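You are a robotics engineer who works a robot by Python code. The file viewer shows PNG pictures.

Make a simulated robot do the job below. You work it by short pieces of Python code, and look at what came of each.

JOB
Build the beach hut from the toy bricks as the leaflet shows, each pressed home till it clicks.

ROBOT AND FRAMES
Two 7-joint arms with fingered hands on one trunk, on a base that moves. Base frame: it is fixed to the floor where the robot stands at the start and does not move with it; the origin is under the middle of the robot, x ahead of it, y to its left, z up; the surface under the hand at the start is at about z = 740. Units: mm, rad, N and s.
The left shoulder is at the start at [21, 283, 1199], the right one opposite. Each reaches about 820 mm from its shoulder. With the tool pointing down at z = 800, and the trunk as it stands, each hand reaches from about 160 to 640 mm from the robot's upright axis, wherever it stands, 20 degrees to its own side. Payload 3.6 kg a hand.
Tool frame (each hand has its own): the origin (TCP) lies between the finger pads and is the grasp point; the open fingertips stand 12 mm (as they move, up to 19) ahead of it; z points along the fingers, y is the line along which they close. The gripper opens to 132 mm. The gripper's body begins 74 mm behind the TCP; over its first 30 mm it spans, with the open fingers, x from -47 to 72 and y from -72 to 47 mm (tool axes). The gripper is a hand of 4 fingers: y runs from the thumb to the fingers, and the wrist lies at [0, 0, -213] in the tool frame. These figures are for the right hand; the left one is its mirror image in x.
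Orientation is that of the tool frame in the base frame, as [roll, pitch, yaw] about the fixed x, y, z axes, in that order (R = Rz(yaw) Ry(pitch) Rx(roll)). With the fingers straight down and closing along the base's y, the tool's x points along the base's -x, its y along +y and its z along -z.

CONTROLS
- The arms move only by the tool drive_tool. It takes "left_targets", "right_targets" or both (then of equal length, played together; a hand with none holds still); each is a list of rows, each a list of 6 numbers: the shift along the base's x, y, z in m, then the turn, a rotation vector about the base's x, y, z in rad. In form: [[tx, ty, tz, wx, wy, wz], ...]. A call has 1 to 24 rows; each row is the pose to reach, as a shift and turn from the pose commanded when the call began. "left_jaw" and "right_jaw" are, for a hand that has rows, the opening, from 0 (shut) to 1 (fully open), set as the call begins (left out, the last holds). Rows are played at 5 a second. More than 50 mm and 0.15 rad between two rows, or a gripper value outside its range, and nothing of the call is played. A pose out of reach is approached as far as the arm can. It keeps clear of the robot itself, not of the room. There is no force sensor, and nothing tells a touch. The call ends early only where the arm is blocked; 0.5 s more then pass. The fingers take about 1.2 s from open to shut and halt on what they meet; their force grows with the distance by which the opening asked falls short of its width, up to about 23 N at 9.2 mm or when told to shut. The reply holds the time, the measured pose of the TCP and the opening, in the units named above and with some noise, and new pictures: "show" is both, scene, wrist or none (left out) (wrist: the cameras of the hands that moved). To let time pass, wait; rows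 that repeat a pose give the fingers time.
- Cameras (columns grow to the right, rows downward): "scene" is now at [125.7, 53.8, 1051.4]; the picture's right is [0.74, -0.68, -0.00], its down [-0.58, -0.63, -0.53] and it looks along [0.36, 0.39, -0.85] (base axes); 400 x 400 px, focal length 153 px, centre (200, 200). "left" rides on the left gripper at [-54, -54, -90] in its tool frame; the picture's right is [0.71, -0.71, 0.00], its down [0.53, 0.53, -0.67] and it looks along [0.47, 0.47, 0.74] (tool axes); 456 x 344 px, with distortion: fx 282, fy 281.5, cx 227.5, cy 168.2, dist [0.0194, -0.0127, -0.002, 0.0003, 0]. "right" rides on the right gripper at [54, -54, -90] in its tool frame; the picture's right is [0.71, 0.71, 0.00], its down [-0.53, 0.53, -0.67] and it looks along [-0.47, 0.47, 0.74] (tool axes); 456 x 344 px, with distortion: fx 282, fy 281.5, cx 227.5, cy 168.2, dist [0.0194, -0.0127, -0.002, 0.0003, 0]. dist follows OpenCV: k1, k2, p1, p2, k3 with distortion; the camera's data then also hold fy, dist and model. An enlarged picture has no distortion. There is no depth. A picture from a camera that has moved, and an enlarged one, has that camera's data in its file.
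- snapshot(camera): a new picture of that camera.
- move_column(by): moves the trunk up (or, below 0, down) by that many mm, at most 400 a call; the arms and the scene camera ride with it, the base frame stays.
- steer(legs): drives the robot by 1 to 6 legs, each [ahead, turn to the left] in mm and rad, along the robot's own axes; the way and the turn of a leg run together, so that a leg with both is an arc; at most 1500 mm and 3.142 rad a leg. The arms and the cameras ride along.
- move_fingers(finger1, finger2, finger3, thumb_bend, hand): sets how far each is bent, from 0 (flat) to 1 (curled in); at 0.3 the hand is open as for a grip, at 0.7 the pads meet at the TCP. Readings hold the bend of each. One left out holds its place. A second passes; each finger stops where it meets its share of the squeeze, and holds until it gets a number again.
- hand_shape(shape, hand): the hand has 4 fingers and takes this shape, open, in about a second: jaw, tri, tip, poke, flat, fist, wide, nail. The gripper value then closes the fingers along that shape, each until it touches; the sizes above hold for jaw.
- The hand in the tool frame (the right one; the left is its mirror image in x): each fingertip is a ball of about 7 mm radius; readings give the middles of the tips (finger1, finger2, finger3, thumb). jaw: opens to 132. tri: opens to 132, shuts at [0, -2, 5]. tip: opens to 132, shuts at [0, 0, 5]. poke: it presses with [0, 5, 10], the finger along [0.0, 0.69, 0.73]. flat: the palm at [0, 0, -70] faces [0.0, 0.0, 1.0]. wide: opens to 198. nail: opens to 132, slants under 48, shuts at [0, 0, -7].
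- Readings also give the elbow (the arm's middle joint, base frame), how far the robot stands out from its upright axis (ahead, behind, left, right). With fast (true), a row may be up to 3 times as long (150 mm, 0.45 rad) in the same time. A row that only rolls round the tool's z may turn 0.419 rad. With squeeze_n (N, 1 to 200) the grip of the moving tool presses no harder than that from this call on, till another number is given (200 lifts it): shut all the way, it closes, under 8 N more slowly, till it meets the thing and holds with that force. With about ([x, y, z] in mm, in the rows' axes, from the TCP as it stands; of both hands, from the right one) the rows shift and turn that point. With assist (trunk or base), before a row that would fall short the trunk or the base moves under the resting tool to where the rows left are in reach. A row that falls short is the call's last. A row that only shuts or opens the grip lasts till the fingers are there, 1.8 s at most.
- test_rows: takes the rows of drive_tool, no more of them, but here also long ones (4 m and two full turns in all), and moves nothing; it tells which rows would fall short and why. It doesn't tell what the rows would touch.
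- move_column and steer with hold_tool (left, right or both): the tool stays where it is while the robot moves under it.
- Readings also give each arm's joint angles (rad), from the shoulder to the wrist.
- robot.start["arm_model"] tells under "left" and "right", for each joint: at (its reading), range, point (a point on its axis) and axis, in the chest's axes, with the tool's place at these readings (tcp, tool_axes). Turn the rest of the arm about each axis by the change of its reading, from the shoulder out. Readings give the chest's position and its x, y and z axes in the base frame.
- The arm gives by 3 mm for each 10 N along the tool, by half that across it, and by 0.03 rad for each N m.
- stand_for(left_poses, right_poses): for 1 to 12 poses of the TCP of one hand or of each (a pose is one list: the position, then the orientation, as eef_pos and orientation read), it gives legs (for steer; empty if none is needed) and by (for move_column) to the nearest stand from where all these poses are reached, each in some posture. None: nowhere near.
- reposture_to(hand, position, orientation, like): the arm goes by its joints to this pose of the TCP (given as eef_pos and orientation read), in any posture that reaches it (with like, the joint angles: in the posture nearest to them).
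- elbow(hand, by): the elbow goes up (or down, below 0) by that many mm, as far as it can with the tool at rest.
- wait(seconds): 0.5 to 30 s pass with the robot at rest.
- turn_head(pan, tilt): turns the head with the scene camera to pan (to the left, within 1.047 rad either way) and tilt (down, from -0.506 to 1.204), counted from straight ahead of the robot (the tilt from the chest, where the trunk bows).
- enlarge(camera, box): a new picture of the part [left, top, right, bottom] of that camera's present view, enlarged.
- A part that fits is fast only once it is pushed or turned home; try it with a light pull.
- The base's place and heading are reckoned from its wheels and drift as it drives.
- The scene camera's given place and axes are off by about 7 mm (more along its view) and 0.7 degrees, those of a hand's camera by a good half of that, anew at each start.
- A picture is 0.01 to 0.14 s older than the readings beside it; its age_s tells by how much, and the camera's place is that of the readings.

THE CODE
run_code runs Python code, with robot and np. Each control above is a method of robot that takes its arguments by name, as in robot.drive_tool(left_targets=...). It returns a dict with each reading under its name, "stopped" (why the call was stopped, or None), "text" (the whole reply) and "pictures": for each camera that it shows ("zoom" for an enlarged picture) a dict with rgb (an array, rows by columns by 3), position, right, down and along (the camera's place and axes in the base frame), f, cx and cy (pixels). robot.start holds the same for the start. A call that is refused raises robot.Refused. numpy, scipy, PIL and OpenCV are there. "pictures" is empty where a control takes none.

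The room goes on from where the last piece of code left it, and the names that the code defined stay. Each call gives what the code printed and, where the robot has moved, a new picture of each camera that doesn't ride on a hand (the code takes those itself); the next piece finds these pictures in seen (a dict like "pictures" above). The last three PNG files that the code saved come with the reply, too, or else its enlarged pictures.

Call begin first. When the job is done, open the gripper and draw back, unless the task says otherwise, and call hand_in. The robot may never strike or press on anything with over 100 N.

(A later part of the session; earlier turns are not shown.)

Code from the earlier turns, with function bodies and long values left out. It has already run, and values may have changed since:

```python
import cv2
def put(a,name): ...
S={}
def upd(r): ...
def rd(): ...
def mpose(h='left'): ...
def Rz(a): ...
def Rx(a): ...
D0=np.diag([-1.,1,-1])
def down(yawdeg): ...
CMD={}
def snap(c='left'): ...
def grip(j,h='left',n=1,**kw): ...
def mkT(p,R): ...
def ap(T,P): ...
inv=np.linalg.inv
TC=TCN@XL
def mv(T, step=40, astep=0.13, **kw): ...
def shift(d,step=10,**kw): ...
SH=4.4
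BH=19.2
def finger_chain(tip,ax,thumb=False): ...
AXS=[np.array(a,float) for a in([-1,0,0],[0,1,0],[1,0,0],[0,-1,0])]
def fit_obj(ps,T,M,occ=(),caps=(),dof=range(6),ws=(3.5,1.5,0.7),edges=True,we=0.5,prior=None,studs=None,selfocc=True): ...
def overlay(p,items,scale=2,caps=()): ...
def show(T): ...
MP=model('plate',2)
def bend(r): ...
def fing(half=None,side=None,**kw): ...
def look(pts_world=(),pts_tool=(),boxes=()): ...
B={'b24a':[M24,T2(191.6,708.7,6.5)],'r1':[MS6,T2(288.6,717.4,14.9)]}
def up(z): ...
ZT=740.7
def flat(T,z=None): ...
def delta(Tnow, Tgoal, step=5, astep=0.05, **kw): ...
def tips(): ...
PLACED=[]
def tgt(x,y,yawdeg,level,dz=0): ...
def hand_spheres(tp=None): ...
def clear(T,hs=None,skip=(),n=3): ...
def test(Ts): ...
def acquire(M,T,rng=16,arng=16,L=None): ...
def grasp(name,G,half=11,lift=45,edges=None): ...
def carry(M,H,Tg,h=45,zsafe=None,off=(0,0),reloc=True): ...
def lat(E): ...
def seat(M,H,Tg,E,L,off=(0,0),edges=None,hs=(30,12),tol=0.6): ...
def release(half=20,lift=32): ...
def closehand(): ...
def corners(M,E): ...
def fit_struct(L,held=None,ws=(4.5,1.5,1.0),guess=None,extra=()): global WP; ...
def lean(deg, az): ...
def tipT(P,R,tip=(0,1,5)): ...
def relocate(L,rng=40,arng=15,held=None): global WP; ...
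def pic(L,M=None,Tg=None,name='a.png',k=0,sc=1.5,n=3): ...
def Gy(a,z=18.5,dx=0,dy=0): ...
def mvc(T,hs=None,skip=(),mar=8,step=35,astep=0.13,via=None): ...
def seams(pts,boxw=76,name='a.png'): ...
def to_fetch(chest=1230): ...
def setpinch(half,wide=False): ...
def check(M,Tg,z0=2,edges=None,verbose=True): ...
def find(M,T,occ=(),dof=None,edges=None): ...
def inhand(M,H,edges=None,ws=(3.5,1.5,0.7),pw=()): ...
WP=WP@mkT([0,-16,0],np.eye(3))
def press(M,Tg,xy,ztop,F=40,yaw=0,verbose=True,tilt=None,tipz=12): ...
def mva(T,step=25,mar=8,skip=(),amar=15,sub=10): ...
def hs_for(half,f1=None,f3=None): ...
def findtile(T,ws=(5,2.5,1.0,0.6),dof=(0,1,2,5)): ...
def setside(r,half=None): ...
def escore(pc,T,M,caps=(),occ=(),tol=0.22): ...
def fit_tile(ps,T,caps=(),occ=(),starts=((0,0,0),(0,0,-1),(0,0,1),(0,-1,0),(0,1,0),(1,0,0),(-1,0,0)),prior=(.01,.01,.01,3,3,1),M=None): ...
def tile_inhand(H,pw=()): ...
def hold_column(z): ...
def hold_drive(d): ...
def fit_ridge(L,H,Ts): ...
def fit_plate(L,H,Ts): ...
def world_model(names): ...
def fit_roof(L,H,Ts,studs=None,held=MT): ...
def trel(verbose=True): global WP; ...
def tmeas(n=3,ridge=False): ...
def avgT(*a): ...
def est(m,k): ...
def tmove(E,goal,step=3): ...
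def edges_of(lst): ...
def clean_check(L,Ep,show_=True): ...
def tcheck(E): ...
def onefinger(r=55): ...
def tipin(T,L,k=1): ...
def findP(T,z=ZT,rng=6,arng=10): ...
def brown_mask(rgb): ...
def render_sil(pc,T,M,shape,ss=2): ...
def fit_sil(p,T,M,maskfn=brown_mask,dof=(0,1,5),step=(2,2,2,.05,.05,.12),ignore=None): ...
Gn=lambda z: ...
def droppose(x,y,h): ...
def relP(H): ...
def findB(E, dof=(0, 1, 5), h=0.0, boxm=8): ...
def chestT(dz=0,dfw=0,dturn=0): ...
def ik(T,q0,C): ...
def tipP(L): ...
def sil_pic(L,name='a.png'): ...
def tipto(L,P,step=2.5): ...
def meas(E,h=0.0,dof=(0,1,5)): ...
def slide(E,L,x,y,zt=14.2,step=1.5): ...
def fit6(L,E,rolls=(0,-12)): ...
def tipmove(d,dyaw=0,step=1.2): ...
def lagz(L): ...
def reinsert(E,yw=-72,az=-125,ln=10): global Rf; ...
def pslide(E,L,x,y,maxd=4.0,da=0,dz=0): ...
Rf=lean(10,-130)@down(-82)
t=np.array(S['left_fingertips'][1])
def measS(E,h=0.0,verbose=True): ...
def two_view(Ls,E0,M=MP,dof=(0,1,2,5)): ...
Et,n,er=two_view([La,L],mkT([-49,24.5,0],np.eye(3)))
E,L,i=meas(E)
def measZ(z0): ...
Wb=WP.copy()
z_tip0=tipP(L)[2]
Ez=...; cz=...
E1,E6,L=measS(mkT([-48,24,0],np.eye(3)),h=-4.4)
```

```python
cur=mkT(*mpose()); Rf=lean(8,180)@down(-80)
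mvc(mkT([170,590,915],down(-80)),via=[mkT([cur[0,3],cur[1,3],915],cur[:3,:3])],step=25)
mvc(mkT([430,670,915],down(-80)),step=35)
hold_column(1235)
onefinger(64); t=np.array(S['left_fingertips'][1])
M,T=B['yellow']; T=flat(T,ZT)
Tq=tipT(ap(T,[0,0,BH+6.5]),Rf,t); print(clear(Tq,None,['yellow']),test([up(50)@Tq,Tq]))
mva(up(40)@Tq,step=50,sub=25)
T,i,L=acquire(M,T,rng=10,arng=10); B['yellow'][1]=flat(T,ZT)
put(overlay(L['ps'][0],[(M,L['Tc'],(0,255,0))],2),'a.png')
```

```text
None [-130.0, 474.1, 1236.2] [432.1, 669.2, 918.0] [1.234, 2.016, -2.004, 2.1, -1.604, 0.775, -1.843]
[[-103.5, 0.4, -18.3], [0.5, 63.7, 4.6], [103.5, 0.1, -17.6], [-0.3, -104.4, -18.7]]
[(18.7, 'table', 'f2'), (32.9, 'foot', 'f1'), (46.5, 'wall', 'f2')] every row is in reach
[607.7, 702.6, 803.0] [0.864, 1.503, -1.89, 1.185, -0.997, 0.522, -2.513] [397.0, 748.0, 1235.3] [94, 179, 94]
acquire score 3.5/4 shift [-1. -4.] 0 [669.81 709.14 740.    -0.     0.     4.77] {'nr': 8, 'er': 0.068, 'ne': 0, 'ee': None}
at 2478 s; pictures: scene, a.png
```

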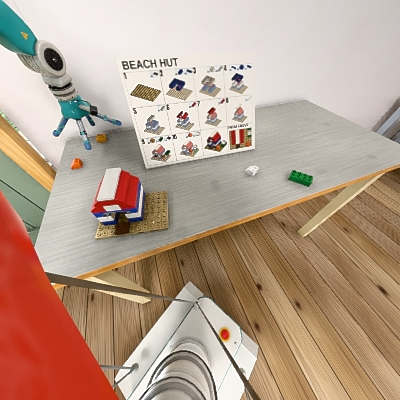

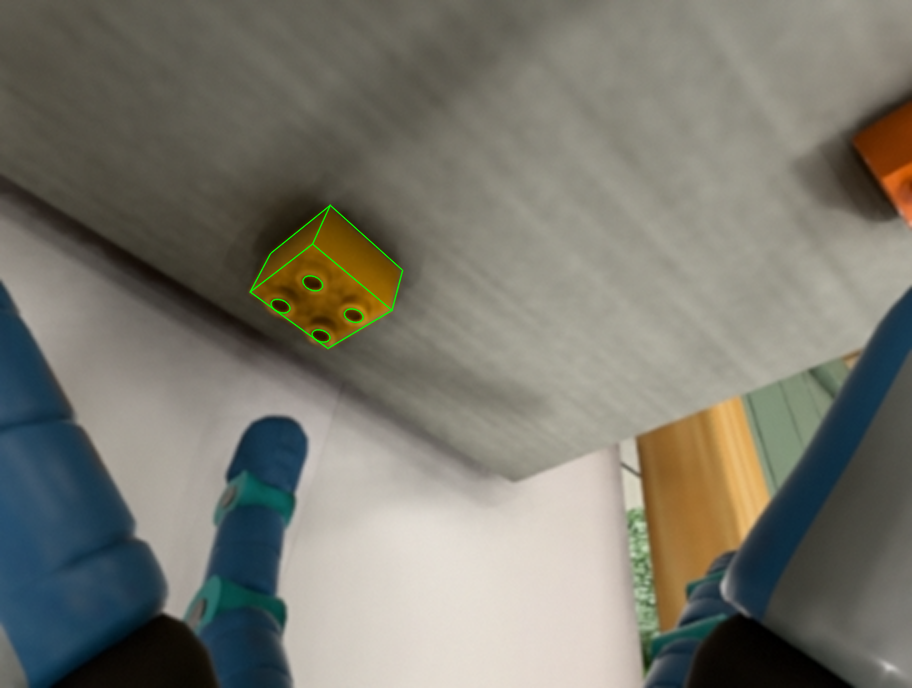

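```python
delta(L['Tt'],tipT(ap(flat(T),[0,0,BH+14]),Rf,t),step=8)
T,i,L=find(M,T); print(show(T),i['nr'],np.round(tipin(T,L),1))
delta(L['Tt'],tipT(ap(flat(T),[0,0,BH+9]),Rf,t),step=3)
T,i,L=find(M,flat(T),dof=[0,1,5]); print(show(T),i['nr'],np.round(tipin(T,L),1))
delta(L['Tt'],tipT(ap(flat(T),[0,0,BH+5.6]),Rf,t),step=2)
T,i,L=find(M,flat(T),dof=[0,1,5]); print(show(T),i['nr'],np.round(tipin(T,L),1))
put(overlay(L['ps'][1],[(M,L['Tc'],(0,255,0))],2),'b.png')
d=np.array([-85.,-32,0])
mvc(mkT(CMD['left'][0]+d,CMD['left'][1]),skip=['yellow'],mar=4,step=4)
rd(); shift([0,0,10],step=3); shift([0,0,30],step=10)
T,i,L=acquire(M,mkT(d,np.eye(3))@T,rng=12,arng=30); B['yellow'][1]=flat(T,ZT)
put(overlay(L['ps'][0],[(M,L['Tc'],(0,255,0))],2),'a.png')
```

```text
[669.47 709.37 740.89  -0.     0.     4.55] 4 [ 1.5 -1.2 31.3]
[668.58 708.   740.89  -0.     0.     4.51] 4 [ 1.1  0.5 29. ]
[668.98 709.24 740.89   0.     0.     4.96] 2 [ 0.6  0.3 23.8]
acquire score 3.6/4 shift [-6. -2.] -1 [579.49 675.4  739.7    0.     0.     3.89] {'nr': 8, 'er': 0.093, 'ne': 0, 'ee': None}
at 2491 s; pictures: scene, b.png, a.png
```

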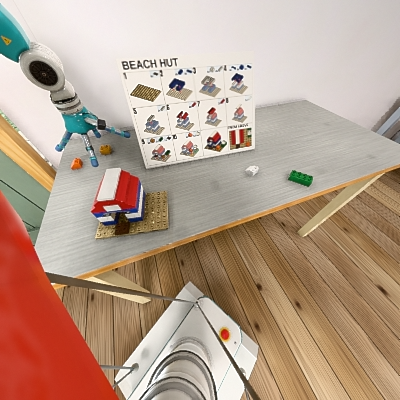

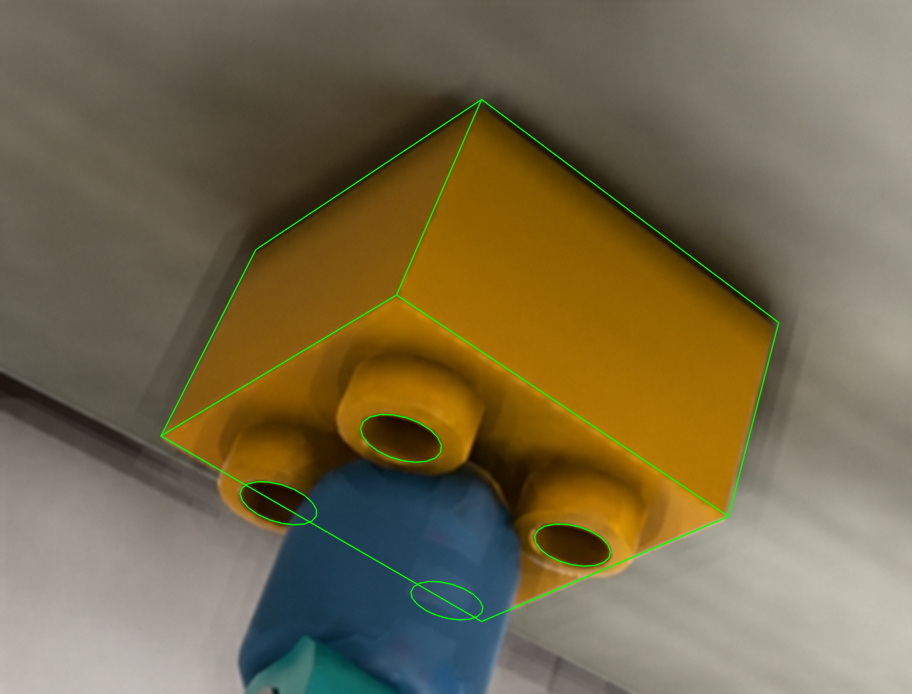

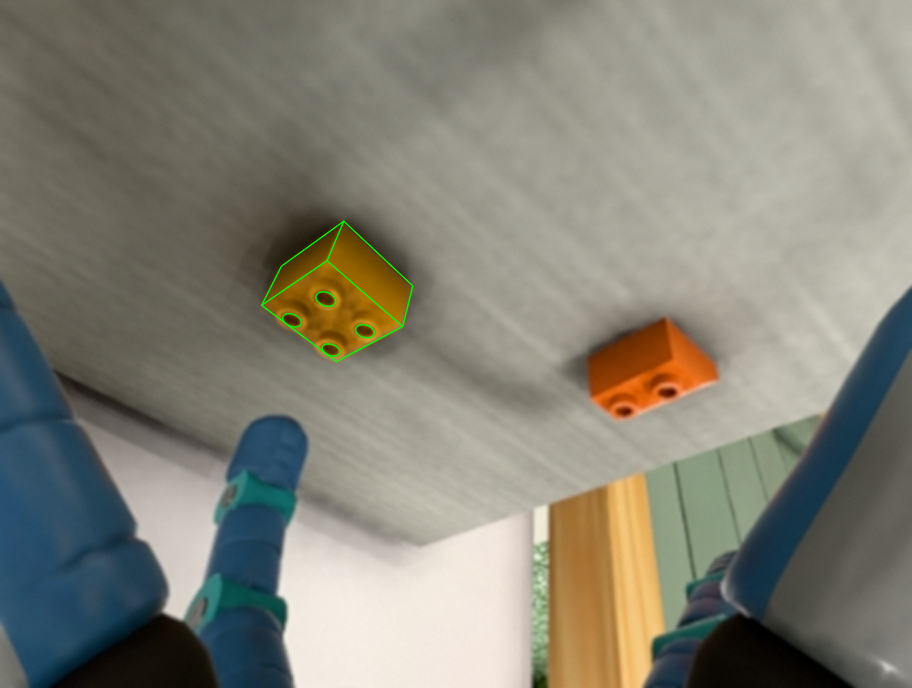

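```python
Tg=tgt(-48,-56,0,0)
for a in(0,-90):
    G=Gy(a); print(a,clear(WP@Tg@up(3)@G,hs_for(20),['plate'],3),clear(flat(T,ZT)@G,hs_for(22.5),['yellow','table']))
G=Gy(0); shift([0,0,25]); setpinch(22.5)
Tq=flat(T,ZT)@G; print(test([up(60)@Tq,Tq]))
mva(up(60)@Tq,step=50,sub=25)
T,i,L=acquire(M,flat(T,ZT),rng=8,arng=8); B['yellow'][1]=flat(T)
H=grasp('yellow',G,half=11); M=B.pop('yellow')[0]; print(S['left_joint angles'])
```

```text
0 [(6.2, 'arch', 'f2'), (6.4, 'r2', 'f2'), (6.8, 'w26b', 'f2')] [(44.0, 'wall', 'f1'), (50.0, 'orange', 'f2'), (57.7, 'foot', 'f4')]
-90 [(6.2, 'w26c', 'f3'), (6.4, 'r2', 'f3'), (6.6, 'r3', 'f3')] [(25.5, 'foot', 'f1'), (46.3, 'orange', 'f3'), (47.7, 'leaflet', 'cam')]
every row is in reach
[578.6, 674.4, 818.7] [0.979, 1.506, -1.963, 1.244, -0.948, 0.656, -1.033] [398.3, 738.1, 1249.9] [69, 153, 100]
acquire score 3.5/4 shift [ 0. -1.] 0 [580.03 674.26 740.71  -0.     0.     3.8 ] {'nr': 8, 'er': 0.071, 'ne': 0, 'ee': None}
at grasp [-0.71  0.19  0.97 -0.02 -0.06 -0.12] 8 0.049
tips [[0.5, 20.1, 5.5], [0.7, -20.5, 5.6]]
in hand [   0.93   -0.26   18.03 -179.81    0.25  179.95] {'nr': 4, 'er': 0.004, 'ne': 0, 'ee': None}
[0.955, 1.456, -1.979, 1.187, -0.89, 0.635, -1.068]
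at 2509 s; pictures: scene, b.png
```

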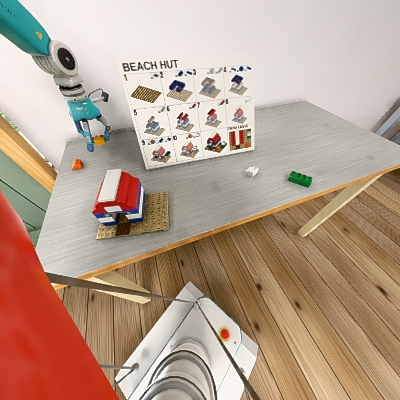

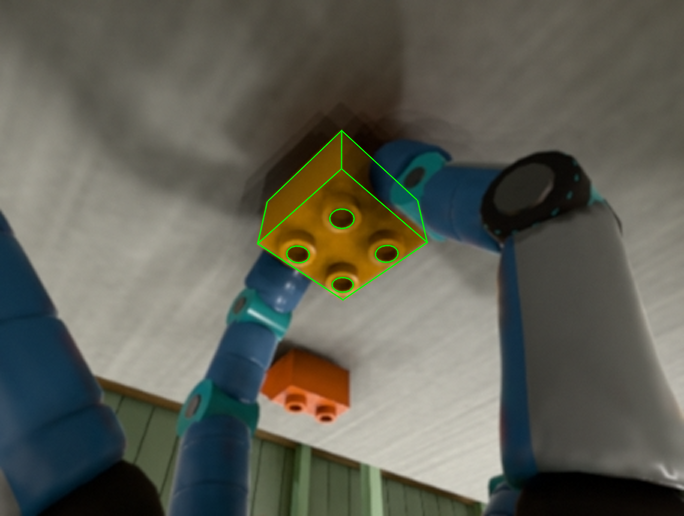

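```python
mva(mkT([520,680,880],down(0)),step=50,sub=25)
mva(mkT([380,600,900],down(0)),step=60,sub=25)
hold_column(1385)
E,H,L=carry(M,H,Tg,h=45,zsafe=900,off=(-3,-2)); print(S['left_joint angles'])
E,H,L=seat(M,H,Tg,E,L,off=(-1,0)); pic(L,M); print(lat(E),E[2,3])
```

```text
[518.3, 682.7, 878.7] [1.185, 1.787, -2.063, 1.677, -1.271, 0.665, -0.803] [365.5, 791.8, 1313.5] [109, 172, 157]
[380.3, 600.4, 899.8] [1.216, 1.827, -1.976, 2.264, -1.881, 0.801, 0.037] [360.4, 797.8, 1321.2] [167, 154, 284]
None [-130.5, 475.7, 1387.2] [380.1, 598.6, 898.1] [0.967, 1.398, -2.082, 1.902, -2.21, 0.501, 0.38]
relocate [(20.0, 1.0, 0.0, 0.0), (16.0, 1.0, 16.0, 0.0), (15.5, -15.0, 0.0, -0.5)]
E [-2.51 -3.68 47.43 -0.27 -0.32  0.3 ] hand [  0.74  -0.19  18.02 179.95   0.06 179.88] 4 0.007 None | struct 44 0.051
[0.737, 0.841, -1.871, 1.829, -2.553, 0.878, 0.902]
E [-2.35  0.43 29.53 -0.03 -0.28 -0.23] hand [   0.79   -0.22   18.06 -179.97    0.11  179.89] 4 0.005 None | struct 38 0.05
E [-1.63  1.2  12.21  0.02  0.27 -0.2 ] hand [  0.8   -0.2   18.06 179.95   0.2  179.84] 4 0.012 None | struct 27 0.04
E [ 0.17  1.07  7.21  0.07 -0.22  0.25] hand [   0.84   -0.24   18.11 -179.99    0.21  179.84] 4 0.008 None | struct 28 0.043
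E [-0.36 -0.23  5.75  0.39  0.44 -0.05] hand [   0.97   -0.35   18.28 -179.81    0.32  179.88] 4 0.013 None | struct 32 0.05
E [-0.12 -0.01  3.69 -0.27  1.47 -0.01] hand [   0.67   -0.15   17.8  -179.86    1.78  179.82] 4 0.006 None | struct 33 0.051
0.12096263550949388 3.6918043410890817
at 2529 s; pictures: scene, c.png, a.png
```

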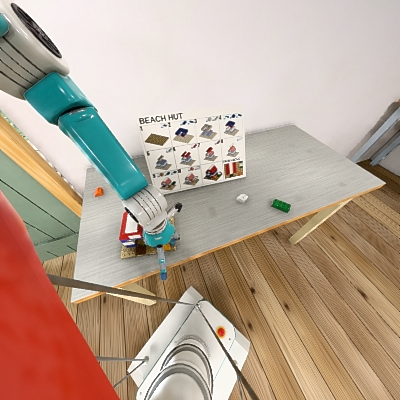

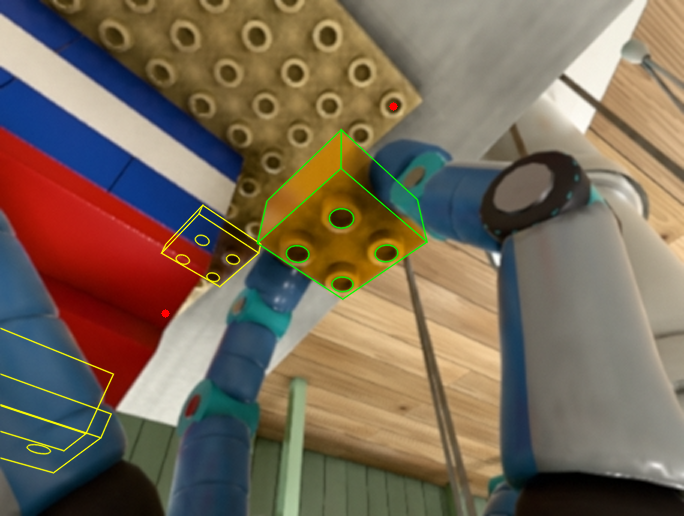

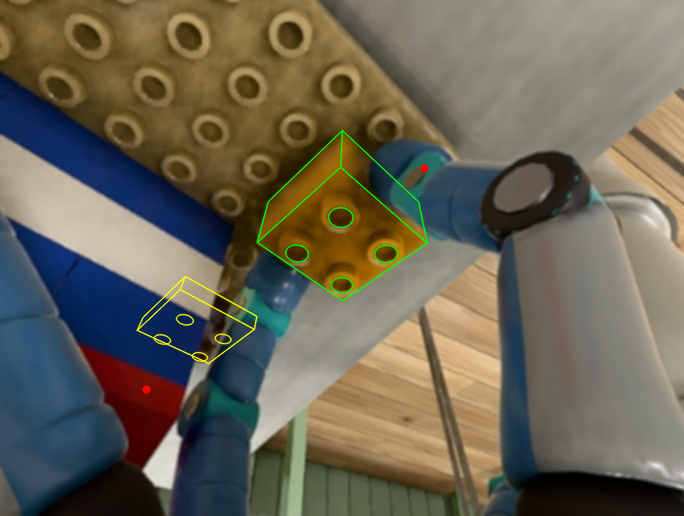

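```python
release(20); E,L=check(M,Tg,3.5); assert E[2,3]<4.3 and lat(E)<0.6
shift(WP[:3,:3]@[-14,-10,22]); closehand()
print(clear(WP@Tg@mkT([0,0,BH+SH+10],D0),None,['plate']))
mvc(WP@Tg@mkT([0,0,BH+SH+12+18],D0),mar=3,step=12)
press(M,Tg,(0,0),BH+SH+3.4,F=44,yaw=0)
shift(WP[:3,:3]@[-8,-8,22]); grip(0.5)
E,L=check(M,Tg,0.3); print(np.round(corners(M,E)[1],2)); pic(L,M,k=2,sc=2)
```

```text
open [[0.5, 28.6, 4.6], [-0.2, -28.0, 4.7]]
check [-0.29  0.27  3.33  0.68  1.88  0.  ] 8 0.031 None | struct 32 0.054
[(6.2, 'arch', 'f2'), (6.3, 'r2', 'f2'), (9.1, 'w26b', 'f2')]
press [[-0.7, -0.3, 0.5], [-0.2, -1.1, -0.4, 10], [0.0, -0.2, -3.5, 20], [0.1, -0.1, -3.8, 39], [0.1, -0.1, -3.9, 45]] [[0.3, 6.0, 5.6], [0.1, -4.8, 5.3]]
check [-0.09  0.12 -0.17  0.05 -0.13  0.07] 8 0.044 None | struct 34 0.055
[-0.19 -0.18 -0.16 -0.14]
at 2555 s; pictures: scene, a.png
```

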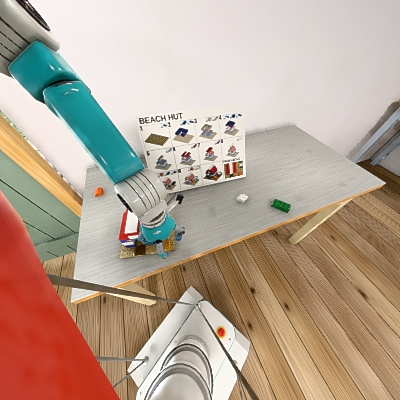

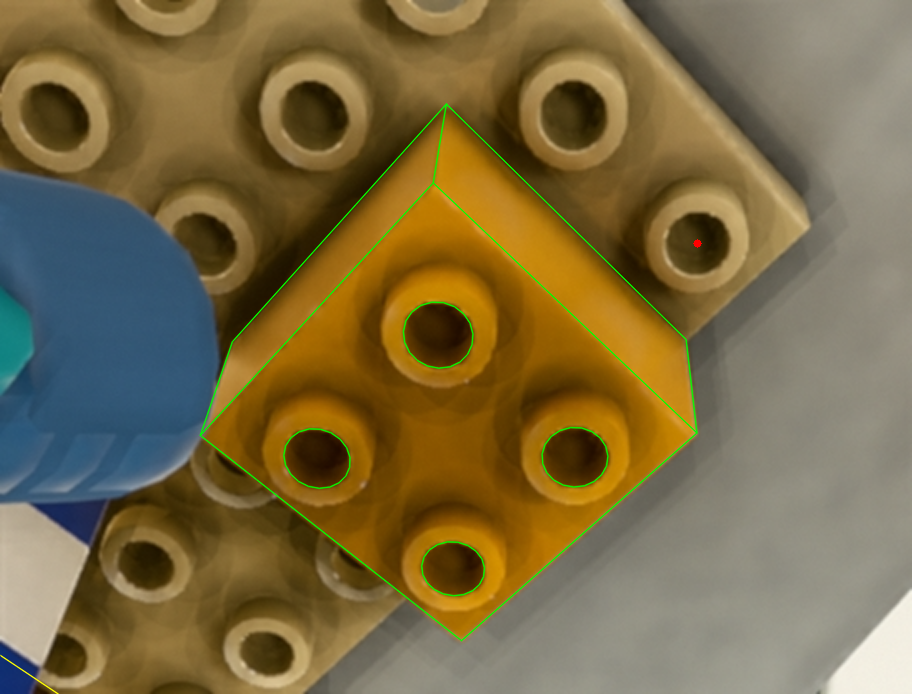

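```python
PLACED.append(('yellow',M,Tg))
mvc(mkT([235,430,880],down(0)),via=[mkT([*(mpose()[0][:2]+[-5,-12]),880],down(0))],step=25,mar=4)
upd(robot.hand_shape(shape='wide',hand='left')); rd(); rd()
for k in range(5):
    fing(finger2=bend(52),thumb_bend=0.775); rd(); print(tips(),S['left_bend'])
    t=np.array(S['left_fingertips'])
    if abs(t[1,1]-52)<1.5 and t[3,1]>2.5 and abs(t[1,2]-5)<1.2: break
p=snap(); put(cv2.resize(p['rgb'],None,fx=2,fy=2),'a.png')
def Gasym(ln=10.5,zc=13.0,th=None,gap=0.0,a=0):
    # tool pose in the brick frame: thumb tip beside the -y face at height zc
    th=np.array(S['left_fingertips'][3]) if th is None else th
    return mkT([0,0,0],Rz(np.radians(a)))@tipT([0,-(15.75+6.0+gap),zc],lean(ln,-90)@D0,th)
G=Gasym(); Tg=tgt(32,-72,0,0)
print(np.round(ap(G,np.array(S['left_fingertips'])),1).tolist())
for r2 in(52,48,44.5):
    tp_=np.array(S['left_fingertips']); tp_[1]=[0,r2,5]
    print(r2,np.round(ap(G,tp_[1]),1),clear(WP@Tg@up(3)@G,hand_spheres(tp_),[],4))
print(np.round(ap(G,np.array(finger_chain(np.array(S['left_fingertips'][3]),AXS[3],True))),1).tolist())
```

```text
[[-104.4, 0.6, -16.9], [-1.0, 67.3, 5.8], [104.0, 0.4, -17.2], [0.3, 2.1, 0.2]] [0.0, 0.33, 0.0, 0.77]
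[[-104.4, 0.6, -16.9], [0.2, 53.0, 4.9], [104.0, 0.4, -17.2], [-0.1, 3.5, -1.8]] [0.0, 0.42, 0.0, 0.76]
[[104.3, -27.4, 27.3], [-0.3, 28.1, 15.4], [-104.1, -27.6, 27.6], [0.0, -21.8, 13.0]]
52 [-0.1 27.2 15.2] [(6.4, 'w26b', 'f2'), (6.7, 'b22a', 'f2'), (6.7, 'b26b', 'f2'), (7.3, 'plate', 'f2')]
48 [-0.1 23.2 14.4] [(6.4, 'plate', 'f2'), (8.8, 'b22a', 'f2'), (8.8, 'b26b', 'f2'), (8.8, 'r2', 'f2')]
44.5 [-0.1 19.8 13.8] [(6.1, 'plate', 'f2'), (9.8, 'b22a', 'f2'), (9.8, 'b26b', 'f2'), (9.8, 'r2', 'f2')]
[[-0.1, -69.7, 71.4], [-0.1, -62.6, 28.0], [-0.1, -34.4, 17.7], [-0.1, -21.8, 13.0]]
at 2562 s; pictures: scene, a.png
```

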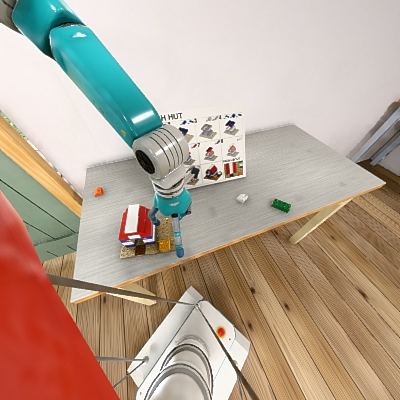

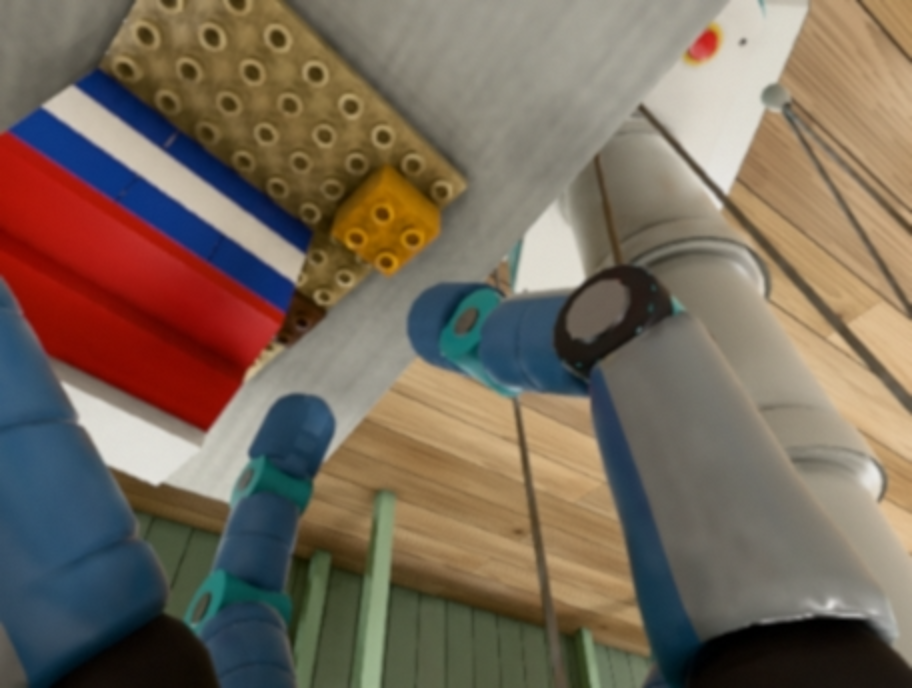

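```python
fing(finger2=bend(56)); rd(); print(tips())
to_fetch(1230)
M,T=B['green']; T=flat(T,ZT)@mkT([0,0,0],Rz(np.pi)); B['green'][1]=T
G=Gasym(gap=3.5,zc=12.5); Tq=T@G; print(show(Tq),clear(Tq,None,['green']),test([up(55)@Tq,Tq]))
mva(up(55)@Tq,step=60,sub=25)
T,i,L=acquire(M,T); B['green'][1]=flat(T,ZT)
put(overlay(L['ps'][0],[(M,L['Tc'],(0,255,0))],2),'a.png')
```

```text
[[-104.4, 0.6, -16.9], [0.3, 56.6, 5.2], [104.0, 0.4, -17.2], [-0.1, 3.5, -1.8]]
base [-17.4, 341.8, -0.863] [341.1, 267.0, 958.7]
chest [-16.7, 341.1, 1231.0] [340.2, 267.0, 803.9]
[286.84  47.31 750.79 169.5    0.    50.  ] [(5.5, 'table', 'f4'), (17.1, 'wslope', 'f3'), (122.4, 'leaflet', 'f3')] every row is in reach
[289.2, 44.7, 806.8] [1.279, 0.33, -1.686, 1.489, -2.042, 1.152, -1.405] [419.7, 273.4, 1145.5] [179, 182, 330]
acquire score 6.0/8 shift [6. 1.] -1 [ 305.98   23.3   740.37    0.      0.   -131.16] {'nr': 12, 'er': 0.063, 'ne': 0, 'ee': None}
at 2576 s; pictures: scene, a.png
```

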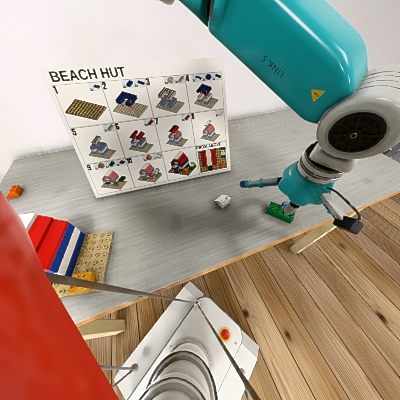

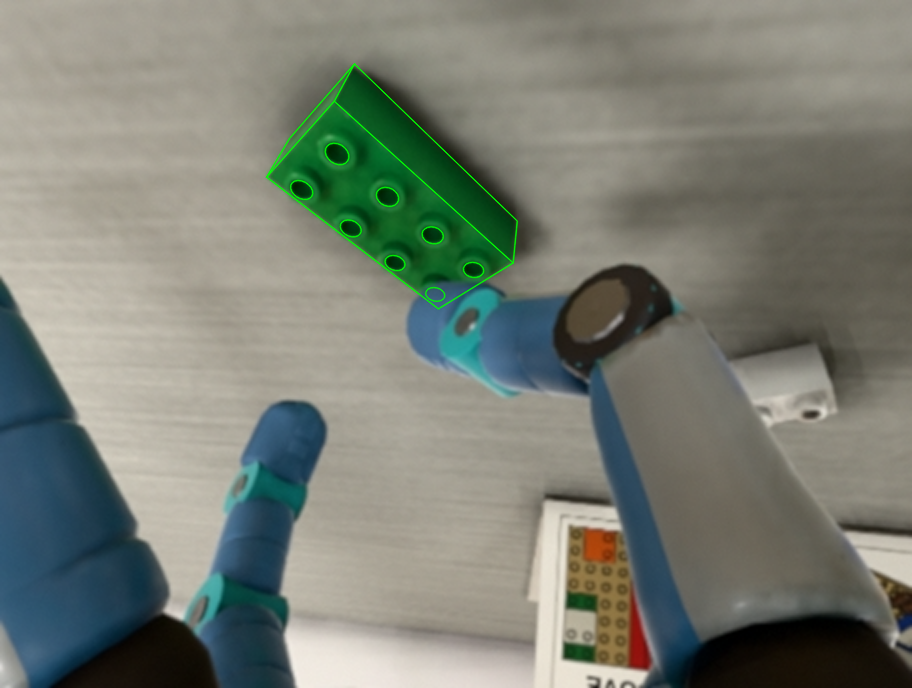

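```python
def grasp_asym(name,G,G0,r2=39.5,lift=45):
    M,T=B[name]
    mv(up(20)@flat(T)@G,step=12)
    T,i,L=find(M,T); print(show(T),i['nr'])
    delta(L['Tt'],up(8)@flat(T)@G)
    T,i,L=find(M,T); delta(L['Tt'],flat(T)@G)
    T,i,L=find(M,T); print('tips',np.round(ap(inv(flat(T))@L['Tt'],np.array(S['left_fingertips'][1::2])),1).tolist(),i['nr'])
    delta(L['Tt'],flat(T)@G0,step=2)
    T,i,L=find(M,T); print('tips',np.round(ap(inv(flat(T))@L['Tt'],np.array(S['left_fingertips'][1::2])),1).tolist(),i['nr'])
    H=inv(L['Tt'])@T; B[name][1]=flat(T)
    fing(finger2=bend(r2)); rd(); print(tips()[1::2])
    shift([0,0,6],step=2)
    H,i,L=inhand(M,H); print('in hand',show(inv(H)),i,'tips',np.round(ap(inv(H),np.array(S['left_fingertips'][1::2])),1).tolist(),'world',show(L['Tt']@H))
    put(overlay(L['ps'][-1],[(M,L['Tc'],(0,255,0))],2),'b.png')
    return H
H=grasp_asym('green',G,Gasym(gap=0.5,zc=12.5))
```

```text
[ 305.67   23.71  740.37    0.      0.   -131.19] 12
tips [[-1.6, 28.2, 15.2], [-1.2, -25.3, 12.4]] 16
tips [[0.6, 30.6, 15.6], [0.9, -22.9, 12.8]] 16
[[0.0, 40.1, 4.6], [-0.2, -0.5, 3.6]]
in hand [  1.02 -18.13  14.67 176.49   0.16 179.99] {'nr': 8, 'er': 0.017, 'ne': 0, 'ee': None} tips [[1.1, 20.3, 12.2], [0.3, -20.2, 11.0]] world [ 300.72   28.72  744.38    6.96    0.18 -131.23]
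at 2586 s; pictures: scene, b.png
```

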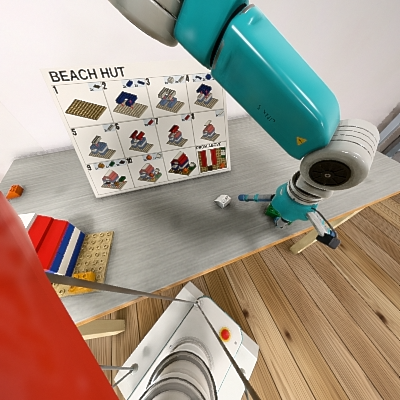

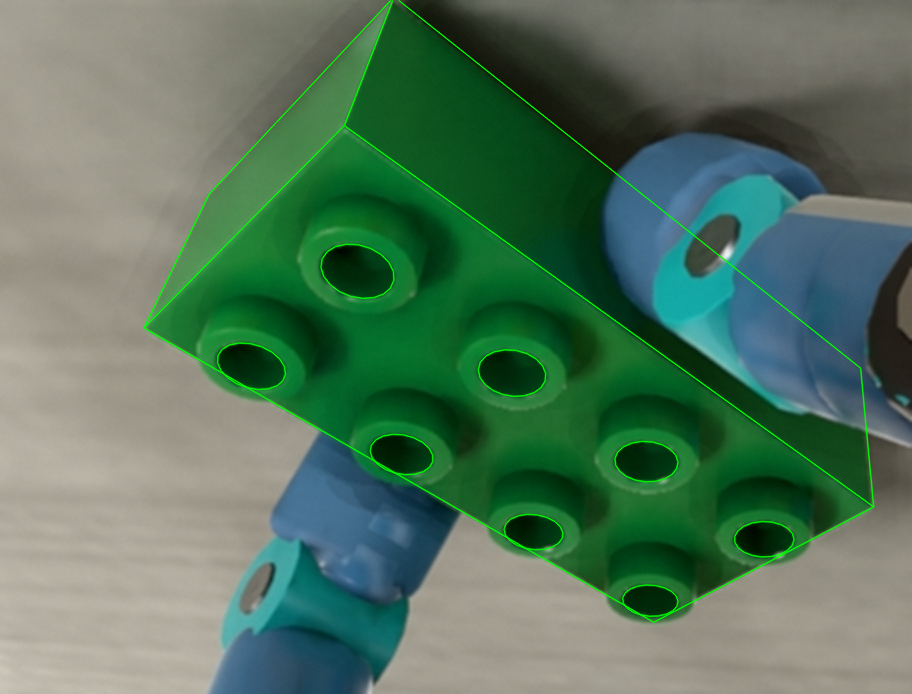

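```python
shift([0,0,-3],step=1.5)
fing(finger2=bend(52),thumb_bend=0.72); rd(); print(tips()[1::2])
fing(finger2=bend(52),thumb_bend=0.72); rd(); print(tips()[1::2])
shift([0,0,2],step=2)
T,i,L=acquire(M,flat(mkT(*mpose())@H,ZT),rng=8,arng=8); B['green'][1]=flat(T,ZT)
G0=tipT([0,-20.3,12.5],lean(10.5,-90)@D0,[0,3.5,-1.8])
for k in range(2):
    delta(L['Tt'],flat(T)@G0,step=2); T,i,L=find(M,T)
    print('tips',np.round(ap(inv(flat(T))@L['Tt'],np.array(S['left_fingertips'][1::2])),1).tolist(),i['nr'])
H=inv(L['Tt'])@T
fing(finger2=bend(41.5),thumb_bend=0.805); rd(); print(tips()[1::2],S['left_bend'])
shift([0,0,7],step=2)
H,i,L=inhand(M,H); print('in hand',show(inv(H)),i,'tips',np.round(ap(inv(H),np.array(S['left_fingertips'][1::2])),1).tolist(),'world',show(L['Tt']@H),tips()[1::2])
put(overlay(L['ps'][-1],[(M,L['Tc'],(0,255,0))],2),'b.png')
print(clear(WP@Tg@up(3)@inv(H),None,['plate']))
```

```text
[[0.3, 51.9, 5.6], [0.1, -4.1, 3.7]]
[[0.3, 51.9, 5.6], [0.1, -4.1, 3.7]]
acquire score 6.9/8 shift [0. 0.] 0 [ 301.6    27.47  740.71    0.      0.   -131.29] {'nr': 16, 'er': 0.048, 'ne': 0, 'ee': None}
tips [[0.4, 29.1, 15.9], [0.6, -26.6, 7.2]] 16
tips [[0.4, 27.0, 15.0], [0.6, -26.5, 7.4]] 16
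[[0.1, 45.5, 5.5], [0.0, 6.7, -5.8]] [0.0, 0.46, 0.0, 0.83]
Traceback (most recent call last):
  File "code226", line 14, in <module>
    H,i,L=inhand(M,H); print('in hand',show(inv(H)),i,'tips',np.round(ap(inv(H),np.array(S['left_fingertips'][1::2])),1).tolist(),'world',show(L['Tt']@H),tips()[1::2])
          ~~~~~~^^^^^
  File "code114", line 11, in inhand
    if need and (i['nr']<min(need,4) or i['er']>0.15): put(overlay(L['ps'][0],[(M,Tc,(0,255,0))],1.5),'a.png'); raise RuntimeError(('bad in-hand fit',i))
                                                                                                                ^^^^^^^^^^^^^^^^^^^^^^^^^^^^^^^^^^^^^^^^^
RuntimeError: ('bad in-hand fit', {'nr': 0, 'er': None, 'ne': 0, 'ee': None})
at 2596 s; pictures: scene, a.png
```

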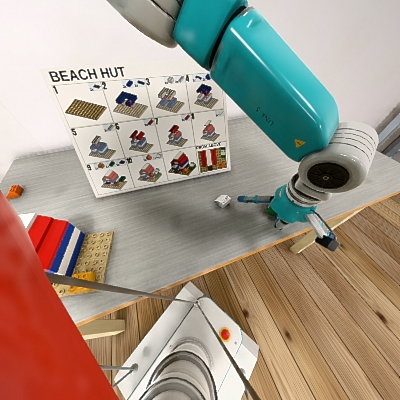

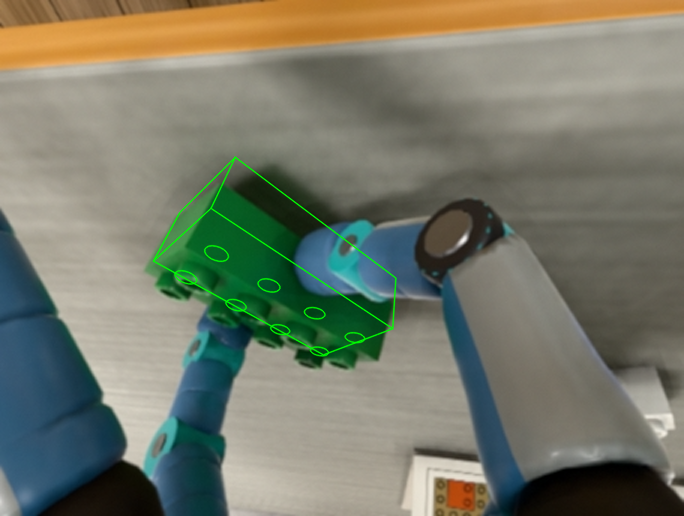

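```python
def inhand_search(M,H,rolls=(0,-8,-16,-24,8),piv=(0,20,13)):
    L=look(pts_tool=[ap(H,M['V']*[1.15,1.6,1.4])]); best=None; A=mkT(piv,np.eye(3))
    for rl in rolls:
        for dy in(0,3,-3):
            H0=mkT([0,dy,0],np.eye(3))@H@A@mkT([0,0,0],Rx(np.radians(rl)))@inv(A)
            Tc,i=fit_obj(L['ps'][1:],inv(TC)@H0,M,caps=L['caps'],edges=False,ws=(3.5,1.5,0.7))
            s=i['nr']-10*(i['er'] or 0)
            if best is None or s>best[0]: best=(s,Tc,i)
            if i['nr']>=len(M['studs']) and i['er']<0.06: break
        if best[2]['nr']>=len(M['studs']) and best[2]['er']<0.06: break
    L['Tc']=best[1]; H=TC@best[1]
    print('in hand',show(inv(H)),best[2],'tips',np.round(ap(inv(H),np.array(S['left_fingertips'][1::2])),1).tolist(),'low',round(ap(L['Tt']@H,M['V'])[:,2].min()-ZT,1),tips()[1::2])
    put(overlay(L['ps'][-1],[(M,L['Tc'],(0,255,0))],2),'b.png'); return H,best[2],L
H1,i,L=inhand_search(M,H,rolls=(-16,-24,-8,-30,0))
```

```text
in hand [  0.63 -22.73  -1.43 153.38   0.04 179.91] {'nr': 0, 'er': None, 'ne': 0, 'ee': None} tips [[0.6, 20.4, 14.0], [0.6, -19.3, 6.8]] low 4.8 [[0.1, 45.5, 5.5], [0.0, 6.7, -5.8]]
at 2597 s; pictures: scene, b.png
```

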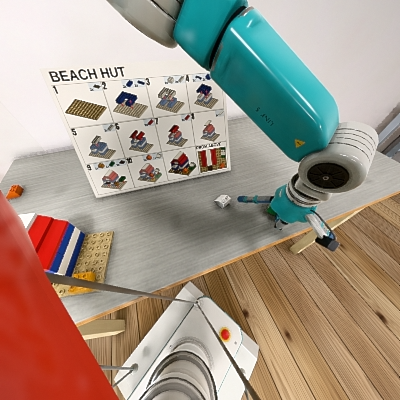

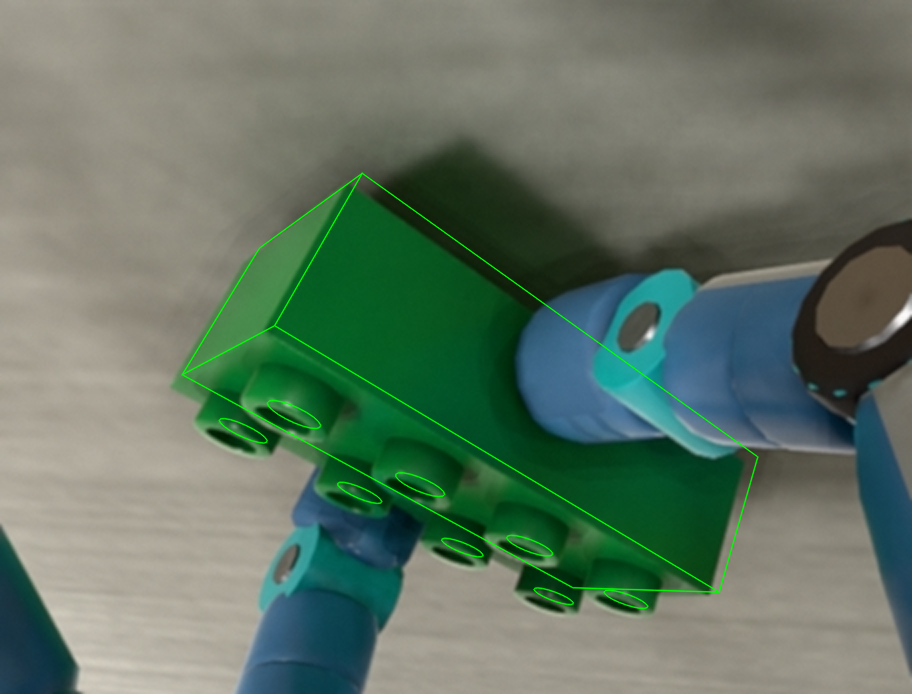

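```python
for r2 in(39,37):
    fing(finger2=bend(r2)); rd(); print(tips()[1::2],S['left_bend'])
    if S['left_fingertips'][3][1]<2: break
H1,i,L=inhand_search(M,H,rolls=(-4,-10,2,-16))
```

```text
[[0.4, 47.0, 5.8], [-0.2, 6.9, -6.5]] [0.0, 0.45, 0.0, 0.83]
[[0.4, 47.0, 5.8], [-0.2, 6.9, -6.5]] [0.0, 0.45, 0.0, 0.83]
in hand [  0.12 -24.82  -2.   155.48   0.03 179.83] {'nr': 8, 'er': 0.035, 'ne': 0, 'ee': None} tips [[-0.2, 20.3, 12.2], [0.3, -21.2, 6.8]] low 6.2 [[0.4, 47.0, 5.8], [-0.2, 6.9, -6.5]]
at 2600 s; pictures: scene, b.png
```

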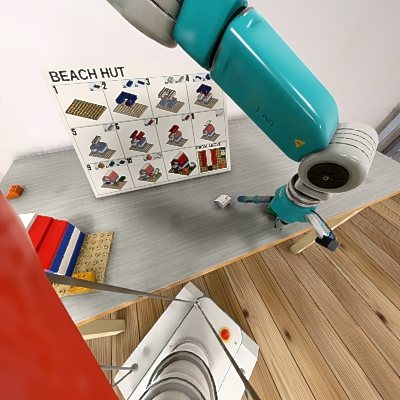

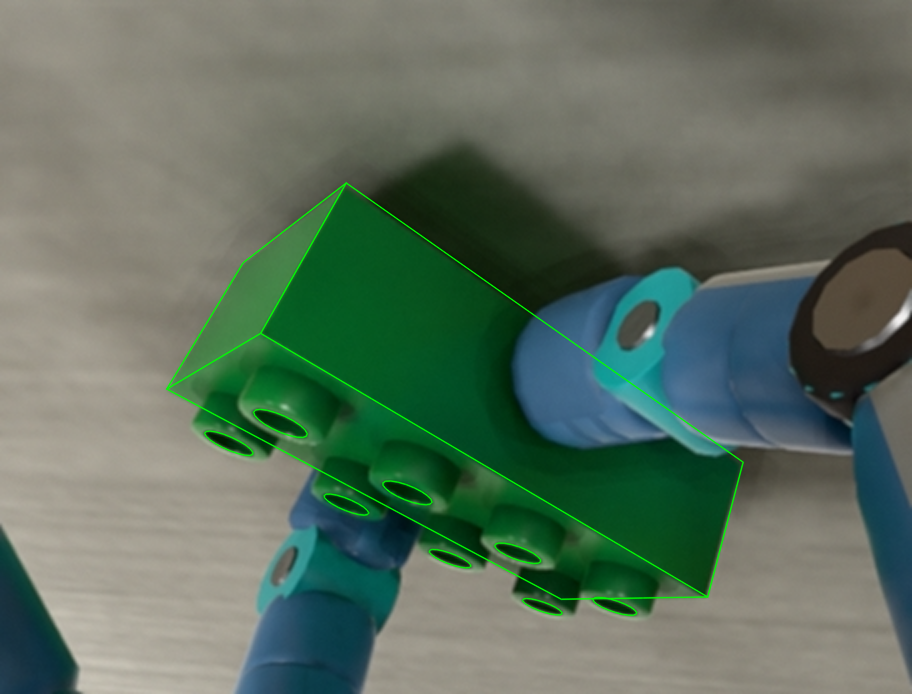

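```python
shift([0,0,-6.2],step=1.5)
fing(finger2=bend(53),thumb_bend=0.755); rd(); fing(finger2=bend(53),thumb_bend=0.755); rd(); print(tips()[1::2])
shift([0,0,1.5],step=2)
Tb=flat(mkT(*mpose())@H1,ZT)
T,i,L=acquire(M,Tb,rng=10,arng=8); B['green'][1]=flat(T,ZT)
th=np.array(S['left_fingertips'][3]); G0=tipT([0,-23.0,12.0],lean(11.5,-90)@D0,th)
for k in range(2):
    delta(L['Tt'],flat(T)@G0,step=2); T,i,L=find(M,T)
    print('tips',np.round(ap(inv(flat(T))@L['Tt'],np.array(S['left_fingertips'][1::2])),1).tolist(),i['nr'])
H=inv(L['Tt'])@T
fing(finger2=bend(40),thumb_bend=0.777); rd(); print(tips()[1::2],S['left_bend'])
shift([0,0,7],step=2)
H1,i,L=inhand_search(M,H,rolls=(0,-6,6,-12))
print(clear(WP@Tg@up(3)@inv(H1),None,['plate']))
```

```text
[[-0.1, 52.6, 5.2], [-0.1, 1.2, -0.1]]
acquire score 6.8/8 shift [0. 0.] 0 [ 301.48   27.57  740.68    0.      0.   -131.1 ] {'nr': 16, 'er': 0.056, 'ne': 0, 'ee': None}
tips [[0.5, 28.6, 17.3], [0.5, -22.8, 12.1]] 16
tips [[-0.3, 28.7, 17.5], [-0.3, -22.7, 12.3]] 16
[[-0.2, 39.8, 5.1], [-1.0, -0.4, 2.4]] [0.0, 0.5, 0.0, 0.7]
in hand [  -0.15  -17.37   16.72  175.1    -0.03 -179.88] {'nr': 8, 'er': 0.021, 'ne': 0, 'ee': None} tips [[-0.3, 21.2, 13.3], [-0.6, -19.8, 11.3]] low 1.9 [[0.1, 38.1, 6.7], [0.4, -2.9, 5.2]]
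[(1.8, 'b22a', 'f2'), (1.8, 'b26b', 'f2'), (1.8, 'r2', 'f2')]
at 2611 s; pictures: scene, b.png
```

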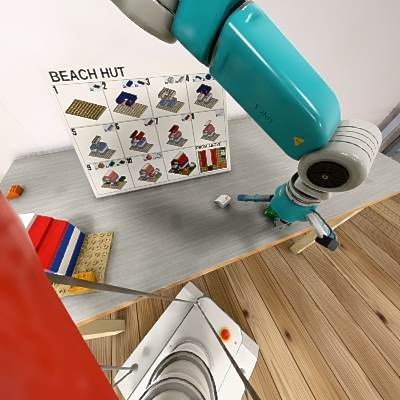

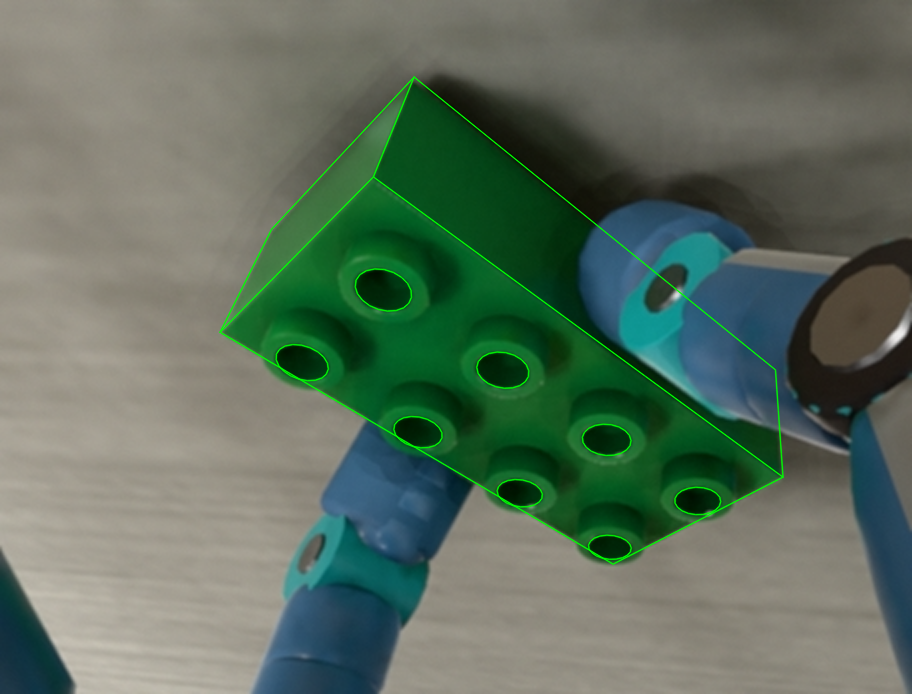

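```python
shift([0,0,3],step=2)
fing(thumb_bend=0.775); rd(); print(S['left_bend'])
H1,i,L=inhand_search(M,H1,rolls=(0,-5,-10))
```

```text
[0.0, 0.48, 0.0, 0.74]
in hand [ -0.08 -14.16  16.53 176.75   1.13 179.24] {'nr': 2, 'er': 0.0, 'ne': 0, 'ee': None} tips [[0.5, 30.5, 12.6], [0.1, -10.4, 21.1]] low 4.2 [[0.1, 44.4, 6.5], [-0.2, 4.0, -4.3]]
at 2614 s; pictures: scene, b.png
```

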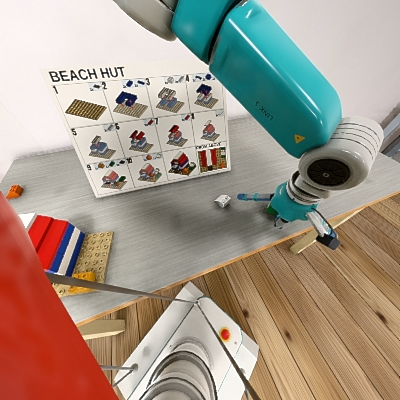

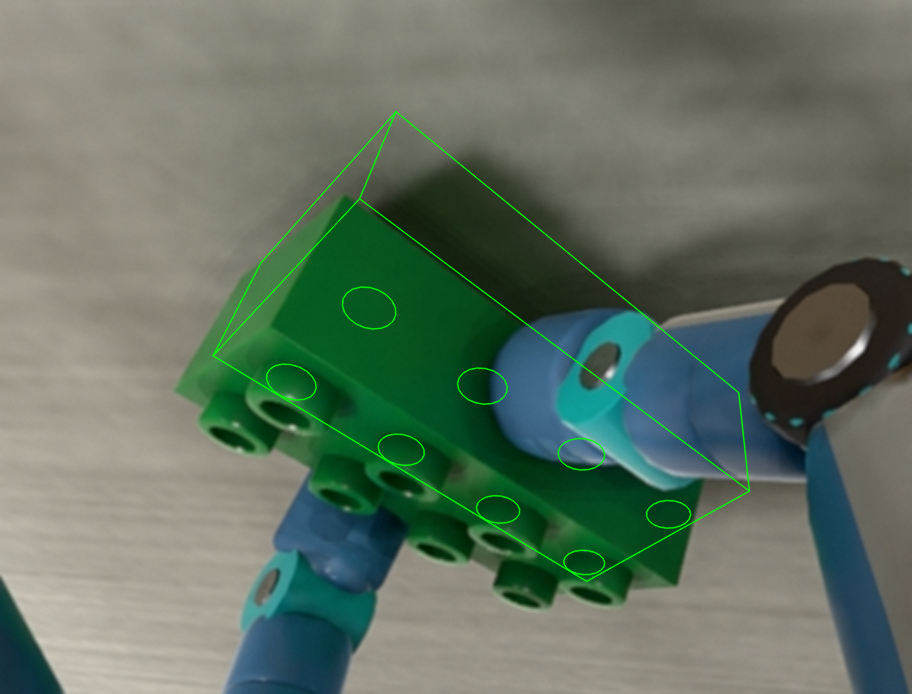

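```python
def H_from_tips(zt=11.3,zf=13.0):
    t=np.array(S['left_fingertips']); a=np.array([0,-20.3,zt]); b=np.array([0,20.3,zf])
    ang=np.arctan2(t[1,2]-t[3,2],t[1,1]-t[3,1])+np.arctan2(zf-zt,40.6)
    R=lean(np.degrees(ang),-90)@D0; m=(t[1]+t[3])/2
    return inv(mkT((a+b)/2-R@m,R))
H1,i,L=inhand_search(M,H_from_tips(),rolls=(0,-3,3))
fing(thumb_bend=0.748); rd(); print(S['left_bend'])
H1,i,L=inhand_search(M,H_from_tips(),rolls=(0,-3,3))
print(clear(WP@Tg@up(3)@inv(H1),None,['plate']))
```

```text
in hand [  -0.13  -21.49    3.51  155.87    0.05 -179.88] {'nr': 8, 'er': 0.03, 'ne': 0, 'ee': None} tips [[-0.3, 21.7, 15.7], [0.1, -19.6, 9.1]] low 9.8 [[0.1, 44.4, 6.5], [-0.2, 4.0, -4.3]]
[0.0, 0.53, 0.0, 0.7]
in hand [  -0.12  -14.03   20.62 -175.09    0.19 -179.98] {'nr': 8, 'er': 0.011, 'ne': 0, 'ee': None} tips [[0.6, 20.7, 13.3], [0.4, -20.3, 14.2]] low 1.0 [[-0.7, 35.2, 4.3], [-0.5, -5.7, 6.9]]
[(-7.1, 'b22a', 'f2'), (-7.1, 'b26b', 'f2'), (-3.5, 'r2', 'f2')]
at 2617 s; pictures: scene, b.png
```

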